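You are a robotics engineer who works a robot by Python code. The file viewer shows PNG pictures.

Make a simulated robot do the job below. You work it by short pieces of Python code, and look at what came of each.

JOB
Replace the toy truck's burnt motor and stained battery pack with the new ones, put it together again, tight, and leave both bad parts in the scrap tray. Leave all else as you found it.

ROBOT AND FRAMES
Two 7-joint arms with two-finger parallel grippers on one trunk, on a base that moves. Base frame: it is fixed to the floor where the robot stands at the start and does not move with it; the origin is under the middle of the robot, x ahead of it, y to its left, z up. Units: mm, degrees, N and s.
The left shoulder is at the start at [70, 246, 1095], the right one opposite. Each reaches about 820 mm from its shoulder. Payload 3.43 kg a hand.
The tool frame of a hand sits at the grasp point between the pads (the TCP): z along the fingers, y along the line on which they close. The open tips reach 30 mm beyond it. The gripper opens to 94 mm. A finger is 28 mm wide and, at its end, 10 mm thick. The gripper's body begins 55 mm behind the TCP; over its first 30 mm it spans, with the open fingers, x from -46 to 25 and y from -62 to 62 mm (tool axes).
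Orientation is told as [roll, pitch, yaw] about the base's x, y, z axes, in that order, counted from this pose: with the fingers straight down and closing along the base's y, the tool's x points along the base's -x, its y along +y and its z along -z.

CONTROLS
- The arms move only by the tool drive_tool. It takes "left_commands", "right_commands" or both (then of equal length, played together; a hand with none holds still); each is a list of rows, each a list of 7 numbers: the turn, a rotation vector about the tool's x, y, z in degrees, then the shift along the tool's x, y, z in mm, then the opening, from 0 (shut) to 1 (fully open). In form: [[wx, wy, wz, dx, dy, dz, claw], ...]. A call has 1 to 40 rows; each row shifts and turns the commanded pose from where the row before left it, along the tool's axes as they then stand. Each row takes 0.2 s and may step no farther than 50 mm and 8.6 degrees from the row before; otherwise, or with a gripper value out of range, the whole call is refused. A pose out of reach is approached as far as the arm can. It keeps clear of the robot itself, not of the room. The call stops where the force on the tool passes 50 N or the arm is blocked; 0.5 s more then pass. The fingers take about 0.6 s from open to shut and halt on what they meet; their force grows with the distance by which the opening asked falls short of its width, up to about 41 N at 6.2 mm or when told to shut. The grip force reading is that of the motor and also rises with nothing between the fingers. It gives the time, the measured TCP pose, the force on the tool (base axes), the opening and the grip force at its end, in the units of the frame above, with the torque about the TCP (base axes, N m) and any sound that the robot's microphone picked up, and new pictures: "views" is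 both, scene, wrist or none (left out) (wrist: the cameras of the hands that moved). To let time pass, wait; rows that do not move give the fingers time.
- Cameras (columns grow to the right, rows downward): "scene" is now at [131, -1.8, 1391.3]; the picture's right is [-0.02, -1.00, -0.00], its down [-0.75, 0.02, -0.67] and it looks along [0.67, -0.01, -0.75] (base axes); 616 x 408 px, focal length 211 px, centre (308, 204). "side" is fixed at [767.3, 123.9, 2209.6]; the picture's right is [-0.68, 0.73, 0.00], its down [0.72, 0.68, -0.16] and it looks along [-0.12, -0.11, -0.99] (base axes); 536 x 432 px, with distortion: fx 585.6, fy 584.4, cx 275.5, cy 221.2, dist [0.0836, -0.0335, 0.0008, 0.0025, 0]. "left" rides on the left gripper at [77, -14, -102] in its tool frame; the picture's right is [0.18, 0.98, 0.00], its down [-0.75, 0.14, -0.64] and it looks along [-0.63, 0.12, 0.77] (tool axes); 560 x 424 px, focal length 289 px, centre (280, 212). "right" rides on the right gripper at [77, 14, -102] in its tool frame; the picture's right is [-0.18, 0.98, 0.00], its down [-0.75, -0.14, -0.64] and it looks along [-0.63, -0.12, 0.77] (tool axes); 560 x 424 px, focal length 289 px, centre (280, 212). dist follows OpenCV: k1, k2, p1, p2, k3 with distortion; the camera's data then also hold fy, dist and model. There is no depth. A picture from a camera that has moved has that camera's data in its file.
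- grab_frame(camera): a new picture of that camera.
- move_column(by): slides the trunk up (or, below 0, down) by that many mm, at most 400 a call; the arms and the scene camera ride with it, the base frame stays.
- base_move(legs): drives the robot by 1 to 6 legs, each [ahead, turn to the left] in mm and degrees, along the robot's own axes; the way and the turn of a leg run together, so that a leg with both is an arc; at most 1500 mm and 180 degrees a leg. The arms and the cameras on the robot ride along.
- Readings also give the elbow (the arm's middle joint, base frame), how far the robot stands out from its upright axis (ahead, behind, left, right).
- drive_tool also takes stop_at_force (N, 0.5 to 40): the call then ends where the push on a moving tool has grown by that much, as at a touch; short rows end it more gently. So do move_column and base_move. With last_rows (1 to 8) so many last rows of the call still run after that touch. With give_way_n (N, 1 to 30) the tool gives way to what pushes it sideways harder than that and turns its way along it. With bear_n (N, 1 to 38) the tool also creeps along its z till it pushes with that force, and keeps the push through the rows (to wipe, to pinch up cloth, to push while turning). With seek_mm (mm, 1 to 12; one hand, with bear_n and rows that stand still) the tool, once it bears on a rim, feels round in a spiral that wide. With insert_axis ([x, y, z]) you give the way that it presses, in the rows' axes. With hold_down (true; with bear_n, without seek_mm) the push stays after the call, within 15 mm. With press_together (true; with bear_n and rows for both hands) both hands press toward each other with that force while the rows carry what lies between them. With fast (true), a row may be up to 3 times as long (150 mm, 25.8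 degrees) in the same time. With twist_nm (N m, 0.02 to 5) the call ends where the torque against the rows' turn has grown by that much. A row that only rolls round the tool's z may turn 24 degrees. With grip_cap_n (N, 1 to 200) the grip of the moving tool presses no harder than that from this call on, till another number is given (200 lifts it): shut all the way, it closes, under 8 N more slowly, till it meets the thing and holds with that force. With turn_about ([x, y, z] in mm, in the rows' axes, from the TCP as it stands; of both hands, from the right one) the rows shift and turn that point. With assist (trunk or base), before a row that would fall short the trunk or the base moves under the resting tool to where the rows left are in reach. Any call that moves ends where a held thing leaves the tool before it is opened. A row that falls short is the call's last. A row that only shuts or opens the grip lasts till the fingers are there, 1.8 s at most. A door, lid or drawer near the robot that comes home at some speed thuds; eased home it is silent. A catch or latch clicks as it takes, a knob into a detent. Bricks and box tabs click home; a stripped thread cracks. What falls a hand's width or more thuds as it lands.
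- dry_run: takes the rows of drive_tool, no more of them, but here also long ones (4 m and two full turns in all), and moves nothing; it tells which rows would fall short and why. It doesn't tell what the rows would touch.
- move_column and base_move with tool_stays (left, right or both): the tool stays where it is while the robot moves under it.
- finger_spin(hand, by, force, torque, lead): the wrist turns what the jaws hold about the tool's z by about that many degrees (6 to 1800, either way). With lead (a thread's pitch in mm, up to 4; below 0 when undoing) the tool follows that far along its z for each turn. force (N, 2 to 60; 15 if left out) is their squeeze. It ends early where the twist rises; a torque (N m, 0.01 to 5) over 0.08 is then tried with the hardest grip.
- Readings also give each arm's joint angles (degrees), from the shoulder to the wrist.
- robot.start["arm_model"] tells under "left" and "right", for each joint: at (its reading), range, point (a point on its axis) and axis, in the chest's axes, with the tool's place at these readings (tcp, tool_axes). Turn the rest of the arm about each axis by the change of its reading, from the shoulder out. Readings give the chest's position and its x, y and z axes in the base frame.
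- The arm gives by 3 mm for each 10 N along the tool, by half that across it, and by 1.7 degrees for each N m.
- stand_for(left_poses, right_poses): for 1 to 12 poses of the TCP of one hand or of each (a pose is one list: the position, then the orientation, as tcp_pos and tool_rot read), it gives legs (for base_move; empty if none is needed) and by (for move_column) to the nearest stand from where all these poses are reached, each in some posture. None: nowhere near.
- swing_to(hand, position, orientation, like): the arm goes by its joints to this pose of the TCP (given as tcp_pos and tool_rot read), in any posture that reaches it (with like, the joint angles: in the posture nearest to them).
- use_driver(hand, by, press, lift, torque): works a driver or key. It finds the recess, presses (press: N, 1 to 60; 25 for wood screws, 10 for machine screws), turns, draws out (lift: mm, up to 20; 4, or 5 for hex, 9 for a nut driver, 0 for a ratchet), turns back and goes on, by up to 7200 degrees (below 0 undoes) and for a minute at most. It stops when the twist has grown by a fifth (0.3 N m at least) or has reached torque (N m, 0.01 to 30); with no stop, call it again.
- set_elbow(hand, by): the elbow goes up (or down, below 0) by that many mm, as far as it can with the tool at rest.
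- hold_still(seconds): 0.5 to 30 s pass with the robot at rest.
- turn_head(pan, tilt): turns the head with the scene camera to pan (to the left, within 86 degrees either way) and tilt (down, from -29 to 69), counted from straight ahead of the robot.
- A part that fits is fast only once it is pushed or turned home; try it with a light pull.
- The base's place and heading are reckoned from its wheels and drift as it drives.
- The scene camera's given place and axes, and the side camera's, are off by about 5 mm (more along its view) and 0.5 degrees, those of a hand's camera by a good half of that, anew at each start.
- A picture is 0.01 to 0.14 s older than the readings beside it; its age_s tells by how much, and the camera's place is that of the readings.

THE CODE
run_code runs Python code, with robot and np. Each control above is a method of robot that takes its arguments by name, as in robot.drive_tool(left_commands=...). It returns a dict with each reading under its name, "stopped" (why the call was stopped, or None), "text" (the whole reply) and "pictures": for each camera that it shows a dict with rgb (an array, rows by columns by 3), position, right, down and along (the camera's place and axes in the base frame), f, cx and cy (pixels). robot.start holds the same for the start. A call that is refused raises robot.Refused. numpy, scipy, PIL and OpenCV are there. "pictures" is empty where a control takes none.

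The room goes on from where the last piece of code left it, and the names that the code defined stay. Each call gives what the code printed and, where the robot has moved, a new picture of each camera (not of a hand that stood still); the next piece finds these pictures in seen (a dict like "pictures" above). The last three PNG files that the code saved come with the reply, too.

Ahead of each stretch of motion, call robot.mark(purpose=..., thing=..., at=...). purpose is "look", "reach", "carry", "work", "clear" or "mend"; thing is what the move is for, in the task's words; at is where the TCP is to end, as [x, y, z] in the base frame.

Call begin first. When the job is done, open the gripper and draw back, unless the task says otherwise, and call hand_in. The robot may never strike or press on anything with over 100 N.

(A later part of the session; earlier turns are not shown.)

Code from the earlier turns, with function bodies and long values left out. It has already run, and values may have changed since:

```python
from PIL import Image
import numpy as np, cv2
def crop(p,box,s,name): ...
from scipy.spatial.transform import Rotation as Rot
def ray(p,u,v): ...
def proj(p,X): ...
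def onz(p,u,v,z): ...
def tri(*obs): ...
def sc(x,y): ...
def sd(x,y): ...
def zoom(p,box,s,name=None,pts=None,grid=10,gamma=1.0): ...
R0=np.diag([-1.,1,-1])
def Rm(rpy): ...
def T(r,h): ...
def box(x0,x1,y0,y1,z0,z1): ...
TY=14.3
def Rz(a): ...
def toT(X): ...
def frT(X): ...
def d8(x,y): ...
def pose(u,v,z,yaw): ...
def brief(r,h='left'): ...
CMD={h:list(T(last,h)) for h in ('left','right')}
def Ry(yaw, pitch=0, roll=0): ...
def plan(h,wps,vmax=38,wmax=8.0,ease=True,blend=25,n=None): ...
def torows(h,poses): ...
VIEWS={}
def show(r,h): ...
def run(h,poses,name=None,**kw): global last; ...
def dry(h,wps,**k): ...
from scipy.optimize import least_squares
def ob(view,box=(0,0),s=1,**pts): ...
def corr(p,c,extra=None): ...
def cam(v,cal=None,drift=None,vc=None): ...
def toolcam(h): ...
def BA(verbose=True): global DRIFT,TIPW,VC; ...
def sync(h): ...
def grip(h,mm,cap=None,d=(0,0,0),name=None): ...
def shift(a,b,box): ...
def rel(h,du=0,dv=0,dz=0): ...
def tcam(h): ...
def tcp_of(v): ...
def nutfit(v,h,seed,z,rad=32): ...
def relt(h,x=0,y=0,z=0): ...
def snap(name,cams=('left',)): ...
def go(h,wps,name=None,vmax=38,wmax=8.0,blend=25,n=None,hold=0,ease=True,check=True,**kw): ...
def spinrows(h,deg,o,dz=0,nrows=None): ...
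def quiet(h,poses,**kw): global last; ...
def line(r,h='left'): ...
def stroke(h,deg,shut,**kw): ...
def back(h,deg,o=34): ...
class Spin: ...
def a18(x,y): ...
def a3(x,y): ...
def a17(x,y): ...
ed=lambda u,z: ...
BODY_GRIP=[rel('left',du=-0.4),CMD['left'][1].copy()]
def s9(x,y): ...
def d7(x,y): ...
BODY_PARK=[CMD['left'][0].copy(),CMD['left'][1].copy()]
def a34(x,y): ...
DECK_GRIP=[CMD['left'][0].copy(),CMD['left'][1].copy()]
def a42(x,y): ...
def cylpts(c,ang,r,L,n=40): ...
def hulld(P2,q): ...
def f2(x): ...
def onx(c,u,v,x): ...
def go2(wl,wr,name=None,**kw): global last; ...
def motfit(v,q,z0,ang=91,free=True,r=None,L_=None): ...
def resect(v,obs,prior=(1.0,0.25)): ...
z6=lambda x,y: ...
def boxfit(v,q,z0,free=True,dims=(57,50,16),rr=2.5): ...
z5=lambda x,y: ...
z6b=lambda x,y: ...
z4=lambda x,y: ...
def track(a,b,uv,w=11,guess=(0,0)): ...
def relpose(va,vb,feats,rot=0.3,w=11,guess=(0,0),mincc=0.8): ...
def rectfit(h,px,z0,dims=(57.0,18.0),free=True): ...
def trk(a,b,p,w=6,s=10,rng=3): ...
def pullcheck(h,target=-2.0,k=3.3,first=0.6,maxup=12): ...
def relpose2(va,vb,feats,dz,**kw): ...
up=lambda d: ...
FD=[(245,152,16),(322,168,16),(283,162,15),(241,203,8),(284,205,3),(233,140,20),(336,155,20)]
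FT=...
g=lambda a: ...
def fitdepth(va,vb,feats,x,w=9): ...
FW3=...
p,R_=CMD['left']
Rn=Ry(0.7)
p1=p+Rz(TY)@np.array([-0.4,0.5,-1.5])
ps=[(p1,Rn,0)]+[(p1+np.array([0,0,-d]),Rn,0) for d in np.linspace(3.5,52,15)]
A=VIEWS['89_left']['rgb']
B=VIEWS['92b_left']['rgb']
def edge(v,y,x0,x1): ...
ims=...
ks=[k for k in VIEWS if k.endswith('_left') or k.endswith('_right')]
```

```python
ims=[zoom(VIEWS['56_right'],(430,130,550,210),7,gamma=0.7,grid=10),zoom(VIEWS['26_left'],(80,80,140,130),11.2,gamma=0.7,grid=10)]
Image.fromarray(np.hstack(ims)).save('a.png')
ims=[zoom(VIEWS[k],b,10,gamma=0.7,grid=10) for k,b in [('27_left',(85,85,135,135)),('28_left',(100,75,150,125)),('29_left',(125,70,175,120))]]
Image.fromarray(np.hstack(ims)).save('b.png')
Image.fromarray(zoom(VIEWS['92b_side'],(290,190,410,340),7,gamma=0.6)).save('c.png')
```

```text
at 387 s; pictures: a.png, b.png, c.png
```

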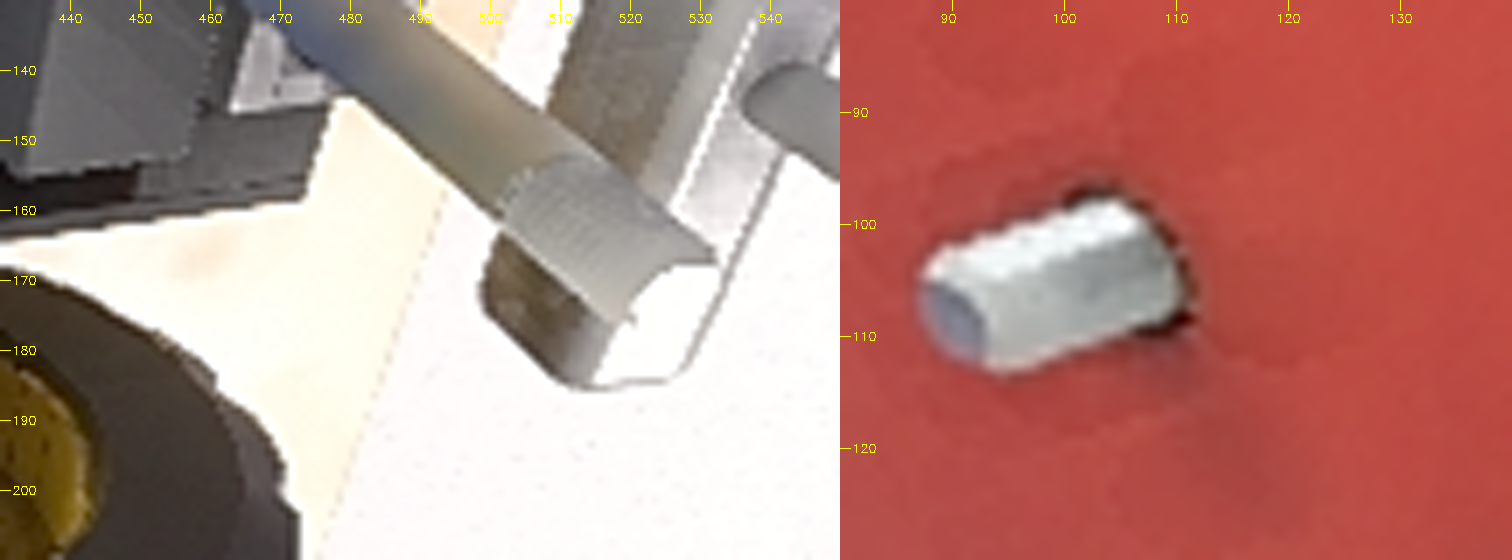

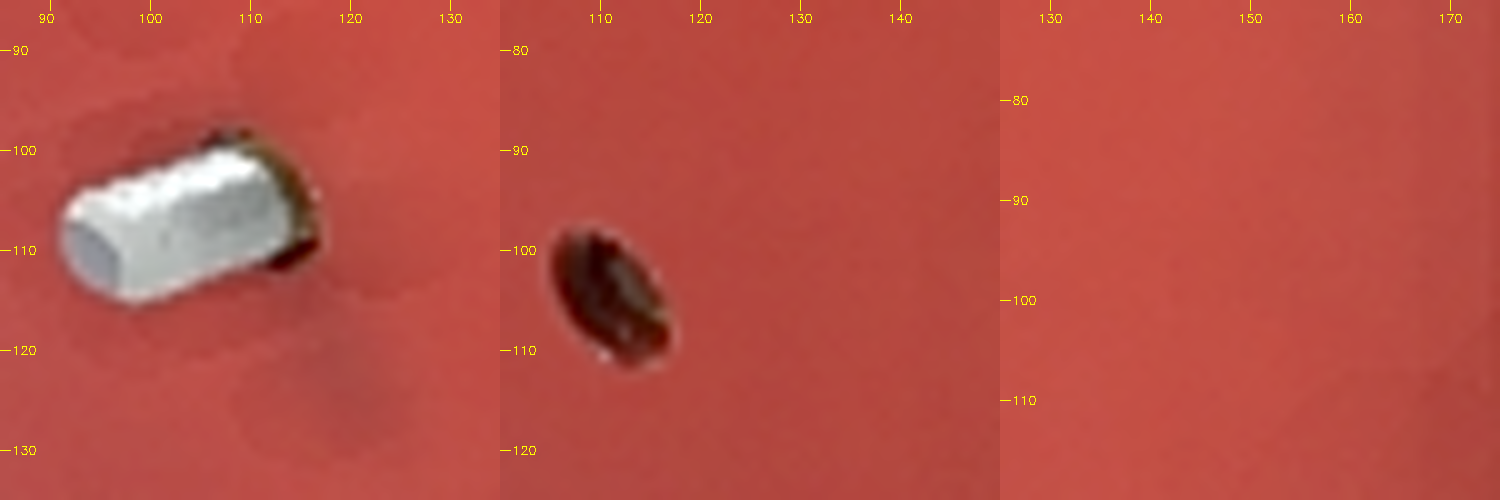

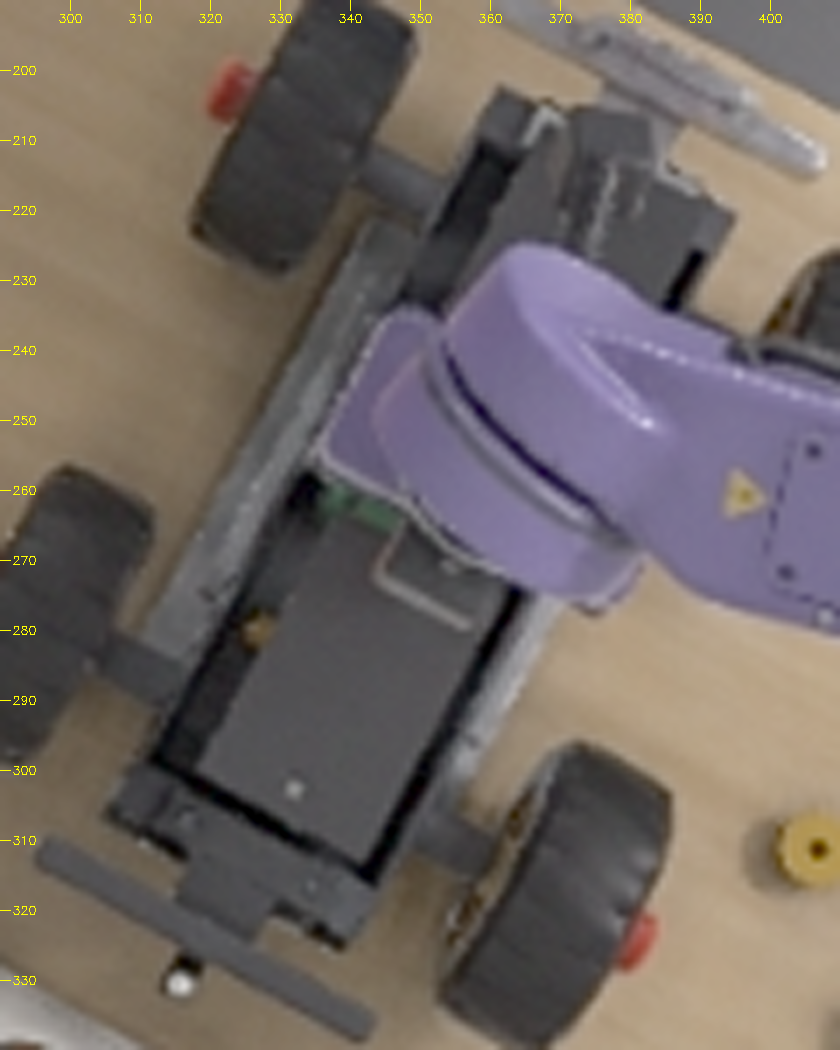

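```python
def meanFM(h='left',n=8):
    Ms=[];Fs=[]
    for i in range(n):
        r=robot.hold_still(seconds=0.5);Fs.append(r[h+'_mean force']);Ms.append(r[h+'_torque'])
    return np.round(np.mean(Fs,0)@Rz(TY),2),np.round(np.mean(Ms,0)@Rz(TY),3),r
F,M,last=meanFM(n=4);print(F,M,line(last))
snap('92c',('left','scene'))
# tilt of the deck in the hand from its pcb and its edges
FD2=[(245,152,16),(322,168,16),(233,140,20),(336,155,20),(262,211,3),(305,217,3),(266,192,3),(308,197,3),(242,207,4),(268,158,17),(301,168,17),(227,203,20)]
x=relpose2('89_left','92c_left',[(u,v-4,z+1.7) for u,v,z in FD2],0,w=5,rot=5,rng=4)
```

```text
[ 0.6  0.  -0.7] [ 0. -0. -0.] t=389.5 T=[107.2   9.4 953.3] yaw=0.8 F=[0.4 0.3 0.1] Mz=-0.01 w=56.7 gf=32.2  
[(245, 148, [-0.2, 2.2], 0.92), (322, 164, [0.0, 1.8], 0.86), (233, 136, [-0.2, 2.6], 0.97), (336, 151, [0.2, 2.0], 0.93), (262, 207, [1.0, -2.4], 0.99), (305, 213, [0.8, -1.8], 0.98), (266, 188, [0.0, 2.0], 0.99), (308, 193, [0.2, 1.8], 0.97), (242, 203, [0.0, 1.4], 0.9), (268, 154, [0.0, 2.2], 0.94), (301, 164, [0.0, 2.2], 0.89), (227, 199, [0.0, -0.2], 0.68)]
 shift [-0.99, 0.18, -0.08, -0.45, 0.21, -0.66] res [ 0.3  0.1  0.  -0.1  0.4 -0.2 -0.2 -0.4 -0.7  4.2 -0.5  3.4  0.   0.  -0.2 -0.   0.5  0.5  0.1 -0.1  0.1 -0.4]
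at 390 s; pictures: scene, side
```

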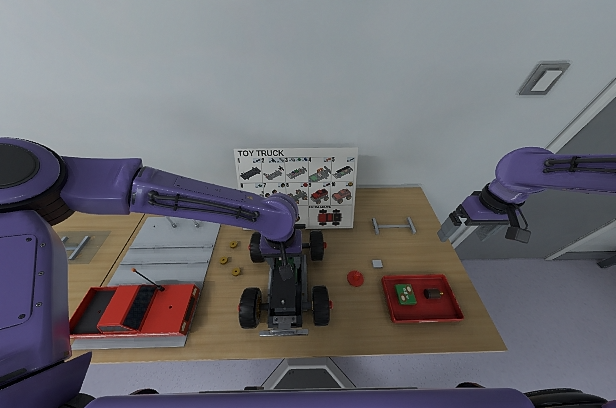

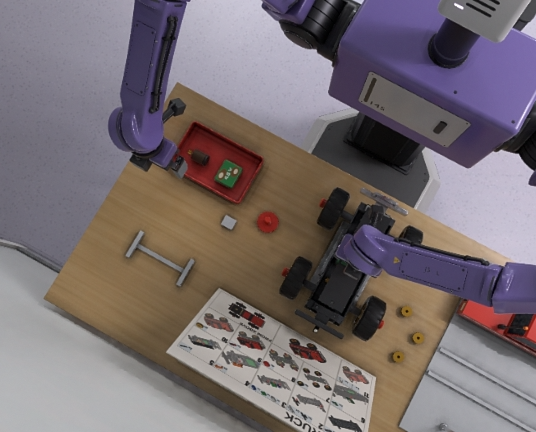

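```python
t=tcam('left')
Image.fromarray(np.hstack([zoom(VIEWS['34_left'],(215,80,345,270),4,gamma=0.6),zoom(VIEWS['35_left'],(205,70,375,260),4,gamma=0.6)])).save('a.png')
Image.fromarray(np.hstack([zoom(VIEWS['41_left'],(195,50,385,260),4,gamma=0.6),zoom(VIEWS['86_left'],(195,50,385,260),4,gamma=0.6)])).save('b.png')
def edge2(v,y,x0,x1):
    a=VIEWS[v]['rgb'][y-1:y+2,x0:x1].astype(float).mean((0,2));d=np.abs(np.diff(a));i=d.argmax();lo=max(i-2,0);w=d[lo:i+3];return x0+1+np.dot(np.arange(lo,lo+len(w)),w)/w.sum()
for v in ['41_left','87_left']:
  for y,a,b,c,d in [(30,222,236,385,400),(60,222,234,372,390)]:
    L=edge2(v,y,a,b);Rr=edge2(v,y,c,d)
    print(v,y,round(L,1),round(Rr,1),[(z,round(onz(t,Rr,y+.5,z)[1]-onz(t,L,y+.5,z)[1],1)) for z in (16,20,24,28)])
print('stud top',toT(tri([VIEWS['26_left'],VIEWS['56_right']],[(90,108),(525.5,173.5)])) if 0 else '')
```

```text
41_left 30 229.7 391.4 [(16, np.float64(54.8)), (20, np.float64(56.7)), (24, np.float64(58.6)), (28, np.float64(60.5))]
41_left 60 227.6 380.1 [(16, np.float64(54.8)), (20, np.float64(56.7)), (24, np.float64(58.6)), (28, np.float64(60.4))]
87_left 30 229.6 391.0 [(16, np.float64(54.7)), (20, np.float64(56.6)), (24, np.float64(58.5)), (28, np.float64(60.4))]
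87_left 60 228.8 379.7 [(16, np.float64(54.2)), (20, np.float64(56.1)), (24, np.float64(58.0)), (28, np.float64(59.8))]
stud top 
at 390 s; pictures: a.png, b.png
```

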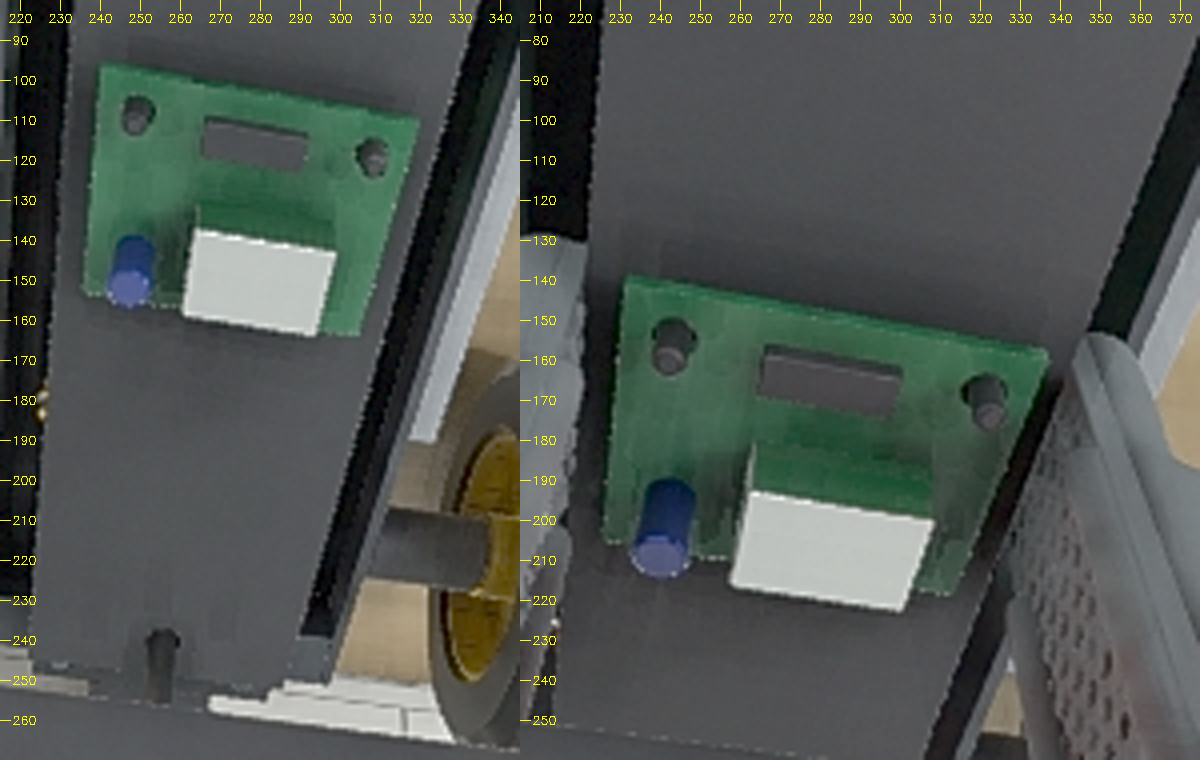

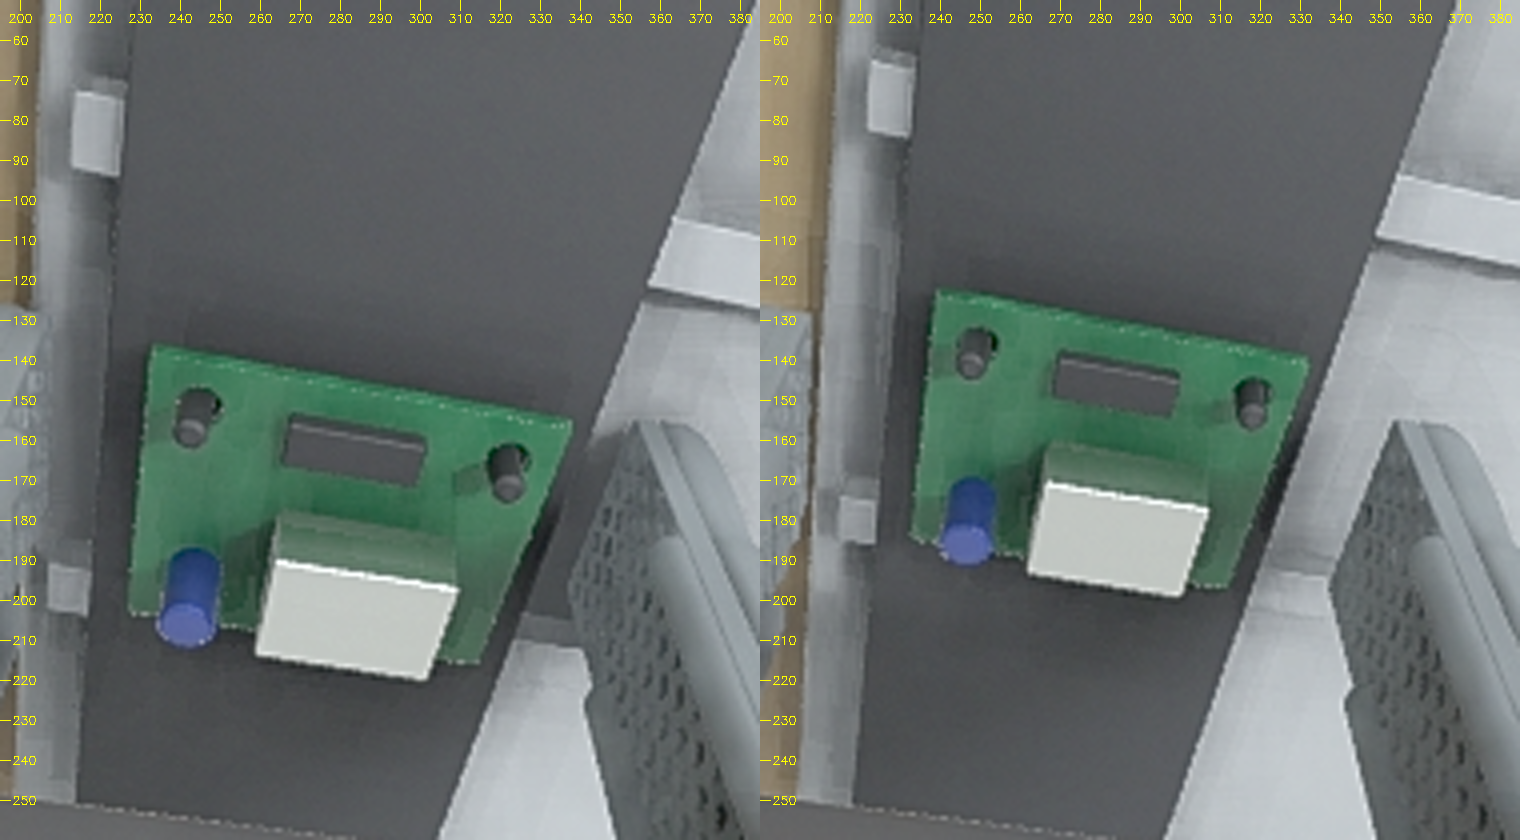

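```python
def redge(v,rows,ref):
    out=[]
    for y in rows:
        c=int(round(ref(y)));out.append((edge2(v,y,c-6,c+7),y+.5))
    return np.array(out)
ref=lambda y:391.2-(y-30)*0.377
for v in ['38_left','89_left','91b_left','92c_left']:
    E=redge(v,range(62,146,4),ref);pf=np.polyfit(E[:,1],E[:,0],1);print(v,np.round(np.polyval(pf,[62,145]),2),np.round(np.std(np.polyval(pf,E[:,1])-E[:,0]),2))
E0=redge('89_left',range(62,146,4),ref);X0=np.array([onz(t,u,v,22.7) for u,v in E0])
def deckfit(v):
    E=redge(v,range(62,146,4),ref);pf=np.polyfit(E[:,1],E[:,0],1)
    Fe=[(245,148,16),(322,164,16),(233,136,18.5),(336,151,18.5),(266,188,5),(308,193,5),(242,203,6),(268,154,16),(301,164,16),(227,199,18.5)]
    X=[];U=[]
    for a,b,z in Fe:
        d,cc=track(VIEWS['89_left'],VIEWS[v],(a,b),5,(0,1))
        if cc>0.6: X.append(onz(t,a,b,z));U.append(np.array([a,b])+d)
    X=np.array(X);U=np.array(U);c=np.array([0,0,24.])
    def f(x):
        Rr=Rot.from_rotvec([0,x[3],x[4]],degrees=True);m=lambda Q:proj(t,Rr.apply(Q-c)+c+x[:3])
        q=m(X0);return np.r_[(m(X)-U).ravel()/0.4,(np.polyval(pf,q[:,1])-q[:,0])/0.4,x[1]/0.1,x[4]/0.05,x[2]/0.5]
    s=least_squares(f,np.zeros(5),loss='soft_l1');return np.round(s.x,2),np.round(s.fun[:2*len(X)]*.4,1)
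for v in ['90_left','91b_left','92c_left']: print(v,deckfit(v))
```

```text
38_left [381.  349.1] 0.09
89_left [379.1 347.8] 0.08
91b_left [379.9 348.1] 0.12
92c_left [382.  348.7] 0.11
90_left (array([-0. , -0. ,  0.1,  0.2, -0. ]), array([ 0.2, -0.1,  0.1,  0.1, -0. , -0.2,  0.2,  0. ,  0.1,  0.1, -0.2,  0.1,  0. ,  0. , -0. ,  0.1, -0. ,  0. ,  0. , -0.1]))
91b_left (array([-0.1,  0. , -0.1,  0.8,  0. ]), array([ 0.4, -0.2, -0. ,  0.2, -0.1,  0.2, -0.2, -0.2, -0.2,  0.2,  0.2,  0.3,  0.1, -0.1,  0.2, -0. , -0.3, -0.4, -0.4, -0.1]))
92c_left (array([-0.3,  0.1,  0.4,  3.2, -0. ]), array([ 0.3, -0.4, -0.2,  0.2,  0.3, -0.4, -0.2, -0. , -0.3,  0.2, -0.8,  0.5, -0.1, -0. , -0. , -0.2, -0. , -0.5, -0.9,  8.4]))
at 390 s; pictures: none, as the robot has not moved
```

```python
def vedge(v,x0,x1,y0,y1):
    a=VIEWS[v]['rgb'][y0:y1,x0:x1].astype(float).mean((1,2));return a
np.set_printoptions(linewidth=200)
for v in ['89_scene','90_scene','91b_scene','92_scene','92b_scene','92c_scene']:
    a=vedge(v,287,294,302,320);b=vedge(v,276,281,302,320);m=(a+b)/2
    print(v,np.round(m).astype(int))
```

```text
89_scene [27 28 30 14 44 41 40 41 45 35 10 15 16  4 62 63 48 54]
90_scene [25 26 27 26 26 31 45 43 47 32 11 15 15  7 58 60 46 53]
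91b_scene [25 27 27 27 25 33 43 42 45 32 10 14 14  6 58 53 47 53]
92_scene [26 25 26 26 26 24 42 42 43 36 11 15 17  2 63 61 47 54]
92b_scene [25 25 26 27 26 24 42 42 44 36 11 15 17  2 63 60 47 54]
92c_scene [24 26 26 26 26 25 44 42 44 35 10 14 15  5 63 62 48 53]
at 390 s; pictures: none, as the robot has not moved
```

```python
robot.mark(purpose='mend',thing='deck',at=[float(x) for x in DECK_GRIP[0]])
p,R_=CMD['left'];R_=Ry(0.8,0.2);c=p+R_[:,2]*24
ps=[]
for i in range(1,9):
    Rn=Ry(0.8,0.2-3.3*i/8);ps.append((c+Rz(TY)@np.array([0.25*min(i,2)/2,0,0])-Rn[:,2]*24,Rn,0))
ps+=[ps[-1]]*2
r=run('left',ps,'93',stop_at_force=2.5)
print(deckfit('93_left'))
```

```text
t=391.7 left T=[105.8   7.8 954.4] rot=[-0.2 -3.4  0.6] cmdT=[106.2   9.6 952.9] F=[ 2.1 -0.5  0.3] M=[0.03, -0.03, 0.01] w=56.7 gf=32.6 stop=None
    q [118.4, 25.1, 55.5, 120.0, -60.7, -69.7, 105.5] {'left_mean force': [-0.36, -0.03, -0.34], 'right_mean force': [-0.15, -0.03, 0.1], "left joints allow a turn about the tool's z of": [300.0, -130.0]}
(array([-0.3,  0.1,  0.1,  3. , -0. ]), array([ 0.3, -0.4, -0.3,  0.2,  0.2, -0.7, -0.2,  0.3, -0.3,  0.2, -0.8,  0.5,  0.1, -0.4, -0.1, -0.3, -0. , -0.5, -0.6,  5.4]))
at 392 s; pictures: scene, left, side
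```

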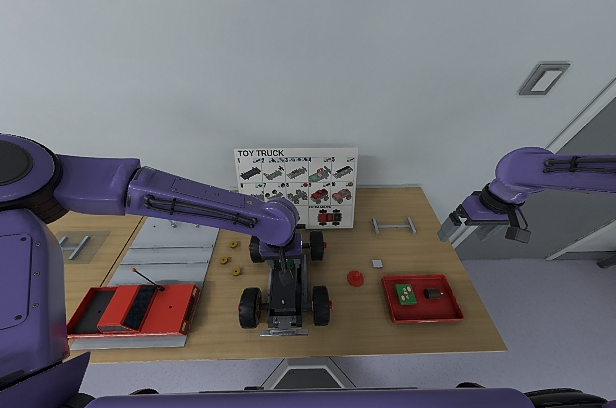

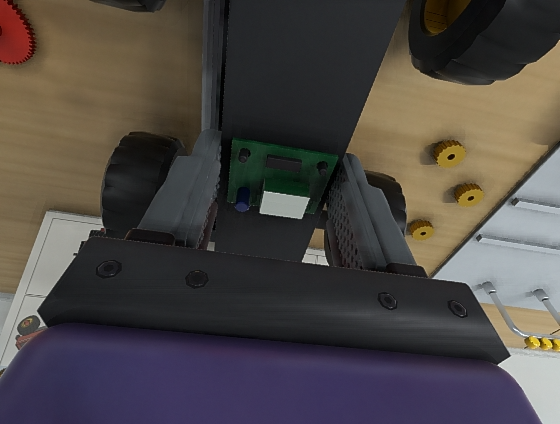

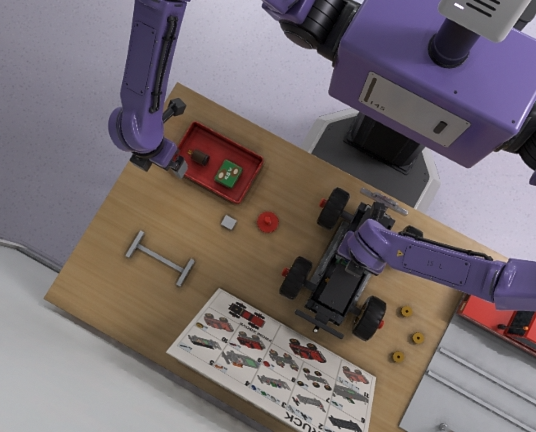

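```python
def relpose3(va,vb,feats,x0,w=9,rng=6,mincc=0.8,prior=(0.3,0.3,3)):
    """as relpose2, with a full expected rigid shift x0 (also the prior of its turn)"""
    t=tcam(va.split('_')[-1]);X=[];U=[];info=[];x0=np.array(x0,float);R0_=Rot.from_rotvec(x0[3:],degrees=True)
    A=cv2.cvtColor(VIEWS[va]['rgb'],cv2.COLOR_RGB2GRAY).astype(np.float32);B=cv2.cvtColor(VIEWS[vb]['rgb'],cv2.COLOR_RGB2GRAY).astype(np.float32);s=5
    for u,v,z in feats:
        Xc=onz(t,u,v,z);m=lambda Q:proj(t,R0_.apply(np.atleast_2d(Q))+x0[:3]);c=m(Xc)[0]
        if not(w<c[0]<560-w and w<c[1]<424-w): continue
        q=np.array([[u-5,v-5],[u+5,v-5],[u+5,v+5],[u-5,v+5]],np.float32)
        H=cv2.getPerspectiveTransform(m(np.array([onz(t,a,b,z) for a,b in q])).astype(np.float32),q)
        g_=np.arange(-w*s,w*s+1)/s;gx,gy=np.meshgrid(c[0]+g_,c[1]+g_)
        pa=cv2.perspectiveTransform(np.dstack([gx,gy]).astype(np.float32),H);Tm=cv2.remap(A,pa[...,0]-.5,pa[...,1]-.5,cv2.INTER_CUBIC)
        g_=np.arange(-(w+rng)*s,(w+rng)*s+1)/s;gx,gy=np.meshgrid(c[0]+g_,c[1]+g_)
        S=cv2.remap(B,(gx-.5).astype(np.float32),(gy-.5).astype(np.float32),cv2.INTER_CUBIC)
        _,cc,_,l=cv2.minMaxLoc(cv2.matchTemplate(S,Tm,cv2.TM_CCOEFF_NORMED));d=np.array(l)/s-rng
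        info.append((u,v,np.round(d,1).tolist(),round(cc,2)))
        if cc>mincc: X.append(Xc);U.append(c+d)
    X=np.array(X);U=np.array(U)
    f=lambda x:np.r_[(proj(t,Rot.from_rotvec(x[3:],degrees=True).apply(X)+x[:3])-U).ravel()/0.3,(x[3:]-x0[3:])/prior]
    r=least_squares(f,x0,loss='soft_l1');print(info);print(' shift',np.round(r.x,2).tolist(),'res',np.round(r.fun[:-3]*.3,1))
    return r.x
def expect(va,vb):
    pa,Ra=VIEWS[va]['tcp'];pb,Rb=VIEWS[vb]['tcp']
    return np.r_[Rb.T@(pa-pb),Rot.from_matrix(Rb.T@Ra).as_rotvec(degrees=True)]
def holes(x,dk):
    Rr=Rot.from_rotvec(x[3:],degrees=True);Rd_=Rot.from_rotvec([0,dk[3],dk[4]],degrees=True);c=np.array([0,0,24.])
    for nm,xx in [('front',104),('rear',-106)]:
        h=Rd_.apply(np.array([xx+1.1,0.25,24.])-c)+c+dk[:3]       # hole now
        a=Rr.apply([xx+.12,-.34,0])+x[:3];b=Rr.apply([0,0,1]);s=a+b*(h[2]-a[2])/b[2]
        print(nm,'stud minus hole (tool x,y)',np.round((s-h)[:2],2))
for v,dk in [('90_left',[0,0,.1,.2,0]),('91b_left',[-.1,0,-.1,.8,0]),('92c_left',[-.3,.1,.4,3.2,0]),('93_left',[-.3,.1,.1,3.0,0])]:
    if VIEWS[v]['tcp'] is None: continue
    e=expect('38_left',v);print(v,'expected',np.round(e,2))
    xw=relpose3('38_left',v,FW3,e);holes(xw,np.array(dk));xt=relpose3('38_left',v,FT,e);holes(xt,np.array(dk))
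```

```text
90_left expected [  1.1   0.8 -19.9  -0.   -0.4   0. ]
[(394, 45, [-0.6, -1.8], 0.94), (420, 72, [-0.8, -1.4], 1.0), (445, 75, [-0.8, -1.4], 1.0), (165, 10, [-1.6, -1.0], 0.99), (135, 128, [-0.8, -0.8], 0.99), (180, 130, [-1.0, -0.6], 0.98), (118, 170, [-0.6, -1.8], 0.99), (388, 180, [0.0, -0.4], 0.99), (460, 62, [-0.6, -1.2], 0.95), (125, 140, [-1.2, -0.4], 0.98), (150, 126, [-1.0, -0.4], 0.99)]
 shift [1.42, -0.17, -19.84, -0.09, -0.33, -0.11] res [-0.1  0.5  0.1  0.1  0.2  0.1 -0.2 -0.1 -0.   0.2  0.2 -0.  -0.3  1.2 -0.4 -0.3 -0.1 -0.3  0.2 -0.3  0.2 -0.2]
front stud minus hole (tool x,y) [ 0.2 -0.9]
rear stud minus hole (tool x,y) [ 0.2 -0.5]
[(435, 150, [-0.4, -0.6], 0.98), (454, 187, [-0.4, -0.6], 0.99), (412, 223, [-0.4, -0.6], 0.97), (45, 55, [-1.8, -0.8], 0.9), (52, 30, [-1.6, -0.8], 0.95), (497, 196, [-0.4, -0.8], 0.97), (466, 232, [-0.6, -0.8], 0.97), (58, 208, [-1.2, 0.0], 0.98), (108, 230, [-1.6, -0.2], 0.67)]
 shift [1.51, 0.8, -20.13, 0.18, -0.36, 0.02] res [ 0.  -0.1 -0.  -0.1  0.   0.   0.1  0.1 -0.1 -0.1 -0.1  0.1  0.1  0.1  0.  -0. ]
front stud minus hole (tool x,y) [0.3 0.1]
rear stud minus hole (tool x,y) [0.2 0. ]
91b_left expected [  2.1   0.6 -20.2  -0.   -0.3  -0.1]
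[(394, 45, [-0.2, 0.6], 0.94), (420, 72, [-0.2, 0.8], 0.99), (445, 75, [-1.8, 0.6], 1.0), (165, 10, [-1.0, 1.2], 0.99), (135, 128, [-0.4, 0.6], 0.99), (180, 130, [-0.8, 0.8], 0.97), (118, 170, [-0.6, 0.6], 0.99), (388, 180, [-0.2, 0.6], 0.99), (460, 62, [-1.0, 1.2], 0.95), (125, 140, [-0.6, 0.8], 0.98), (150, 126, [-1.0, 1.0], 0.99)]
 shift [1.49, 0.08, -20.56, -0.03, -0.26, -0.13] res [-0.4  0.1 -0.5  0.   1.1  0.2 -0.  -0.1 -0.2  0.1  0.3 -0.1 -0.   0.2 -0.3 -0.   0.2 -0.3 -0.   0.   0.5 -0.3]
front stud minus hole (tool x,y) [ 0.4 -0.7]
rear stud minus hole (tool x,y) [ 0.4 -0.2]
[(435, 150, [-0.4, 0.8], 0.98), (454, 187, [-0.4, 0.6], 0.98), (412, 223, [-0.4, 0.4], 0.97), (45, 55, [-1.4, 0.6], 0.92), (52, 30, [-1.2, 0.4], 0.95), (497, 196, [-0.6, 0.4], 0.97), (466, 232, [-0.6, 0.2], 0.98), (58, 208, [-1.2, 0.6], 0.98), (108, 230, [-1.8, 0.4], 0.66)]
 shift [1.53, 0.93, -21.04, 0.17, -0.24, -0.02] res [ 0.1 -0.1 -0.1 -0.1 -0.   0.   0.1 -0.1 -0.1  0.  -0.   0.1 -0.   0.1  0.1  0.1]
front stud minus hole (tool x,y) [0.5 0.2]
rear stud minus hole (tool x,y) [0.4 0.2]
92c_left expected [  1.   -0.6 -27.7  -0.1  -0.5  -0.1]
[(394, 45, [0.2, -1.4], 0.94), (420, 72, [0.4, -1.0], 0.99), (445, 75, [-1.0, -1.2], 1.0), (165, 10, [1.0, -0.4], 0.98), (135, 128, [0.6, -0.6], 0.99), (180, 130, [0.6, -0.2], 0.96), (118, 170, [0.6, 0.0], 0.99), (388, 180, [0.6, -0.6], 0.99), (460, 62, [-0.8, -0.8], 0.94), (125, 140, [0.6, 0.0], 0.98), (150, 126, [0.4, -0.2], 0.99)]
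 shift [1.41, -0.02, -27.12, 0.06, -0.58, -0.16] res [-0.2  0.7 -0.3  0.1  1.   0.2 -0.2  0.  -0.1  0.4 -0.1 -0.   0.2 -0.2 -0.4 -0.3  0.8 -0.3  0.1 -0.2  0.1  0. ]
front stud minus hole (tool x,y) [ 0.4 -1.1]
rear stud minus hole (tool x,y) [-0.  -0.5]
[(435, 150, [0.0, -0.4], 0.99), (454, 187, [0.0, -0.6], 0.98), (412, 223, [0.0, -0.6], 0.97), (45, 55, [-0.2, -0.4], 0.93), (52, 30, [0.2, -0.4], 0.94), (497, 196, [-0.4, -0.6], 0.97), (466, 232, [-0.4, -0.6], 0.97), (58, 208, [-0.4, 0.0], 0.98), (108, 230, [-2.0, -3.6], 0.49)]
 shift [1.33, 0.37, -27.44, 0.1, -0.52, -0.04] res [ 0.  -0.  -0.1  0.1 -0.   0.1  0.1 -0.  -0.2 -0.1 -0.  -0.   0.1 -0.   0.1  0.1]
front stud minus hole (tool x,y) [ 0.4 -0.5]
rear stud minus hole (tool x,y) [-0.  -0.3]
93_left expected [ -2.1   0.9 -26.5  -0.2   3.2  -0.3]
[(394, 45, [-2.4, -1.4], 0.95), (420, 72, [-3.8, -1.4], 0.99), (445, 75, [-2.8, -1.0], 0.99), (165, 10, [-3.0, -2.0], 0.9), (135, 128, [-2.2, -1.2], 0.98), (180, 130, [-2.4, -0.4], 0.93), (118, 170, [-2.8, -0.6], 0.98), (388, 180, [-2.0, -0.8], 0.98), (460, 62, [-3.6, -1.0], 0.96), (125, 140, [-2.6, -1.6], 0.98), (150, 126, [-2.2, -0.4], 0.98)]
 shift [-1.64, -0.66, -26.04, -0.14, 3.06, -0.22] res [-0.3  0.5  0.9  0.3 -0.2 -0.2 -0.1  0.2 -0.2  0.2  0.2 -0.5  0.1 -0.5 -0.1  0.1  0.2 -0.4 -0.1  0.4 -0.1 -0.5]
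front stud minus hole (tool x,y) [ 0.4 -1.6]
rear stud minus hole (tool x,y) [ 0.4 -0.8]
[(435, 150, [-1.8, 0.4], 0.99), (454, 187, [-1.6, 0.4], 0.99), (412, 223, [-1.6, 0.4], 0.96), (45, 55, [-3.4, -1.0], 0.93), (52, 30, [-3.0, -1.2], 0.94), (497, 196, [-1.8, 0.4], 0.95), (466, 232, [-1.8, 0.4], 0.96), (58, 208, [-3.0, 0.2], 0.98), (108, 230, [-4.8, 1.4], 0.54)]
 shift [-1.68, -0.06, -27.04, -0.07, 3.04, -0.11] res [ 0.1 -0.1 -0.1 -0.   0.   0.   0.1 -0.  -0.2  0.  -0.1  0.   0.1  0.   0.1 -0. ]
front stud minus hole (tool x,y) [ 0.4 -0.9]
rear stud minus hole (tool x,y) [ 0.4 -0.5]
at 392 s; pictures: none, as the robot has not moved
```

```python
r=robot.hold_still(seconds=0.8);last=r;F=np.array(r['left_mean force'])@Rz(TY);print(np.round(F,2),line(r))
robot.mark(purpose='carry',thing='deck',at=[float(x) for x in DECK_GRIP[0]])
if np.abs(F[:2]).max()<1.5:
    r=go('left',[(rel('left',0,0,-47),None,None)],'94',n=16,ease=False,stop_at_force=3.5)
    print(deckfit('94_left'))
```

```text
[-0.4 -0.2 -0.3] t=392.5 T=[105.9   7.6 954.1] yaw=0.7 F=[ 0.1 -0.7  0. ] Mz=-0.03 w=56.7 gf=32.2  
t=396.5 left T=[104.9   8.  911.8] rot=[-0.1 -3.4  0.7] cmdT=[104.9   8.  911.8] F=[0.2 0.6 0.9] M=[0.03, 0.08, 0.01] w=56.7 gf=31.8 stop=stopped in row 16 (left hand): the force on the tool changed by as much as was asked; the commanded pose now lies on the row's line, as far along as the tool got
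    q [113.4, 22.6, 52.5, 118.1, -68.0, -65.4, 106.9] {"left joints allow a turn about the tool's z of": [290.0, -110.0], 'stopped in row 16 (left hand)': "the force on the tool changed by as much as was asked; the commanded pose now lies on the row's line, as far along as the tool got"}
(array([-0.2,  0.1, -0.1,  2.8, -0. ]), array([ 0.3, -0.3, -0.1,  0.2,  0.2, -0.5, 11.2,  2.4, -0.4,  0.5, -0.6,  0.7, -0.1, -0.3, -0. , -0.3, -0.2, -0.8,  0. ,  0.2]))
at 396 s; pictures: scene, left, side
```

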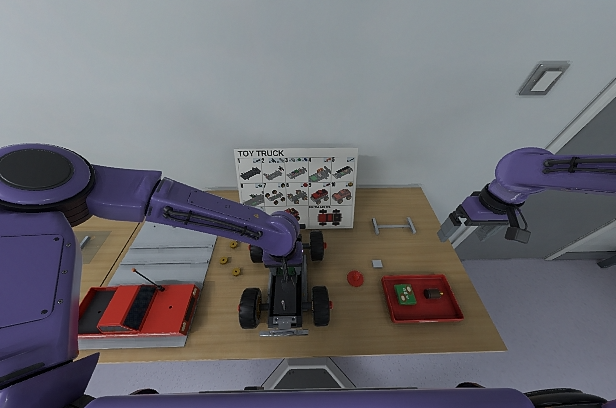

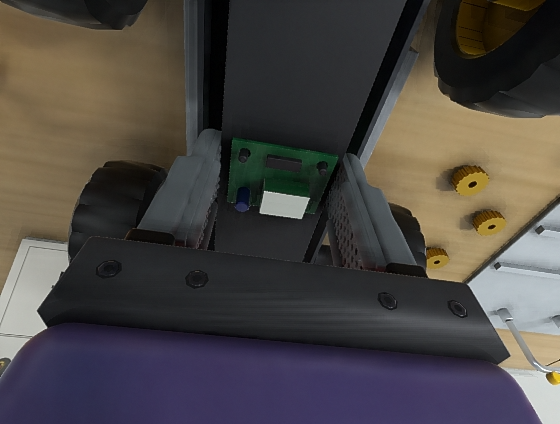

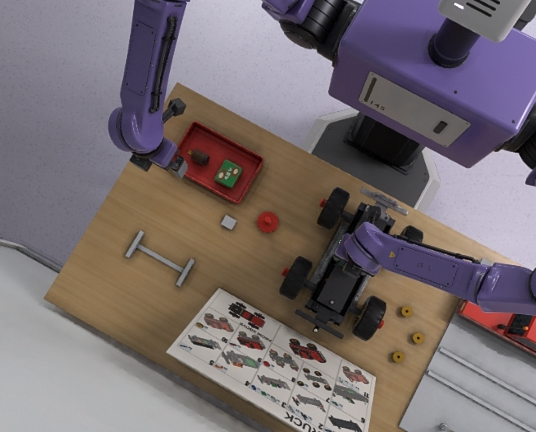

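```python
robot.mark(purpose='clear',thing='deck',at=[float(x) for x in frT([106.5,9.5,968])])
p,R_=CMD['left']
r=run('left',[(p,R_,70/94)])
r=go('left',[(rel('left',0,0,25),None,72),(frT([106.5,9.5,968]),Ry(0),85)],'95',blend=10)
Image.fromarray(cv2.resize(np.hstack([VIEWS[k]['rgb'] for k in ['34_left','95_left']]),None,fx=1.6,fy=1.6,interpolation=cv2.INTER_CUBIC)).save('a.png')
for k in range(24,35):
    k=f'{k}_left';p,R_=VIEWS[k]['tcp'];print(k,toT(p),np.round(Rot.from_matrix(Rz(-TY)@R_@R0.T).as_euler('xyz',degrees=True),1))
for nm,P_ in [('BG',BODY_GRIP),('BP',BODY_PARK)]: print(nm,toT(P_[0]),np.round(Rot.from_matrix(Rz(-TY)@P_[1]@R0.T).as_euler('xyz',degrees=True),2))
Image.fromarray(np.vstack([np.hstack([VIEWS[f'{k}_left']['rgb'] for k in ks]) for ks in [(25,26,27),(28,29,30),(31,32,33)]])).save('b.png')
```

```text
t=397.0 left T=[105.1   7.9 911.6] rot=[-0.1 -3.3  0.7] cmdT=[104.9   8.  911.8] F=[0.2 0.7 0.2] M=[0.01, -0.02, -0.02] w=70.0 gf=0.0 stop=None
    q [113.4, 22.5, 52.5, 118.0, -68.0, -65.4, 106.9] {'left_mean force': [0.09, 0.18, 0.51], 'right_mean force': [0.2, 0.05, -0.13], "left joints allow a turn about the tool's z of": [290.0, -110.0]}
t=398.3 left T=[105.6  10.  968.9] rot=[0.  0.1 0.3] cmdT=[106.5   9.5 968. ] F=[-0.5  0.4 -0.2] M=[0.01, 0.01, -0.04] w=84.9 gf=0.1 stop=None
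    q [118.9, 25.9, 56.8, 118.1, -53.9, -72.8, 101.3] {"left joints allow a turn about the tool's z of": [320.0, -130.0]}
24_left [135.9 177.5 832.2] [ -0.1   0.1 -90.4]
25_left [ 134.2    7.8 1013. ] [-18.5  -0.1 -90. ]
26_left [120.5   8.2 970.1] [-18.5  -0.1 -90. ]
27_left [118.    7.  969.5] [-18.8   0.  -90.2]
28_left [119.6   8.  984.5] [-18.9   0.  -90.2]
29_left [ 118.6    9.1 1007. ] [-18.8   0.  -90.3]
30_left [ 118.5    8.2 1049.5] [-18.7  -0.1 -90.1]
31_left [ 20.1 441.7 905.6] [-19.1  -0.1  -0.1]
32_left [ 19.9 440.6 884.8] [-18.9  -0.1  -0. ]
33_left [ 20.  440.6 884.6] [-18.9  -0.1  -0. ]
34_left [106.6  10.1 967.2] [-0.1 -0.3 -0.1]
BG [119.8   8.  970. ] [-19.   0. -90.]
BP [ 19.9 440.6 884.8] [-18.9  -0.1  -0. ]
at 398 s; pictures: scene, left, side, a.png, b.png
```

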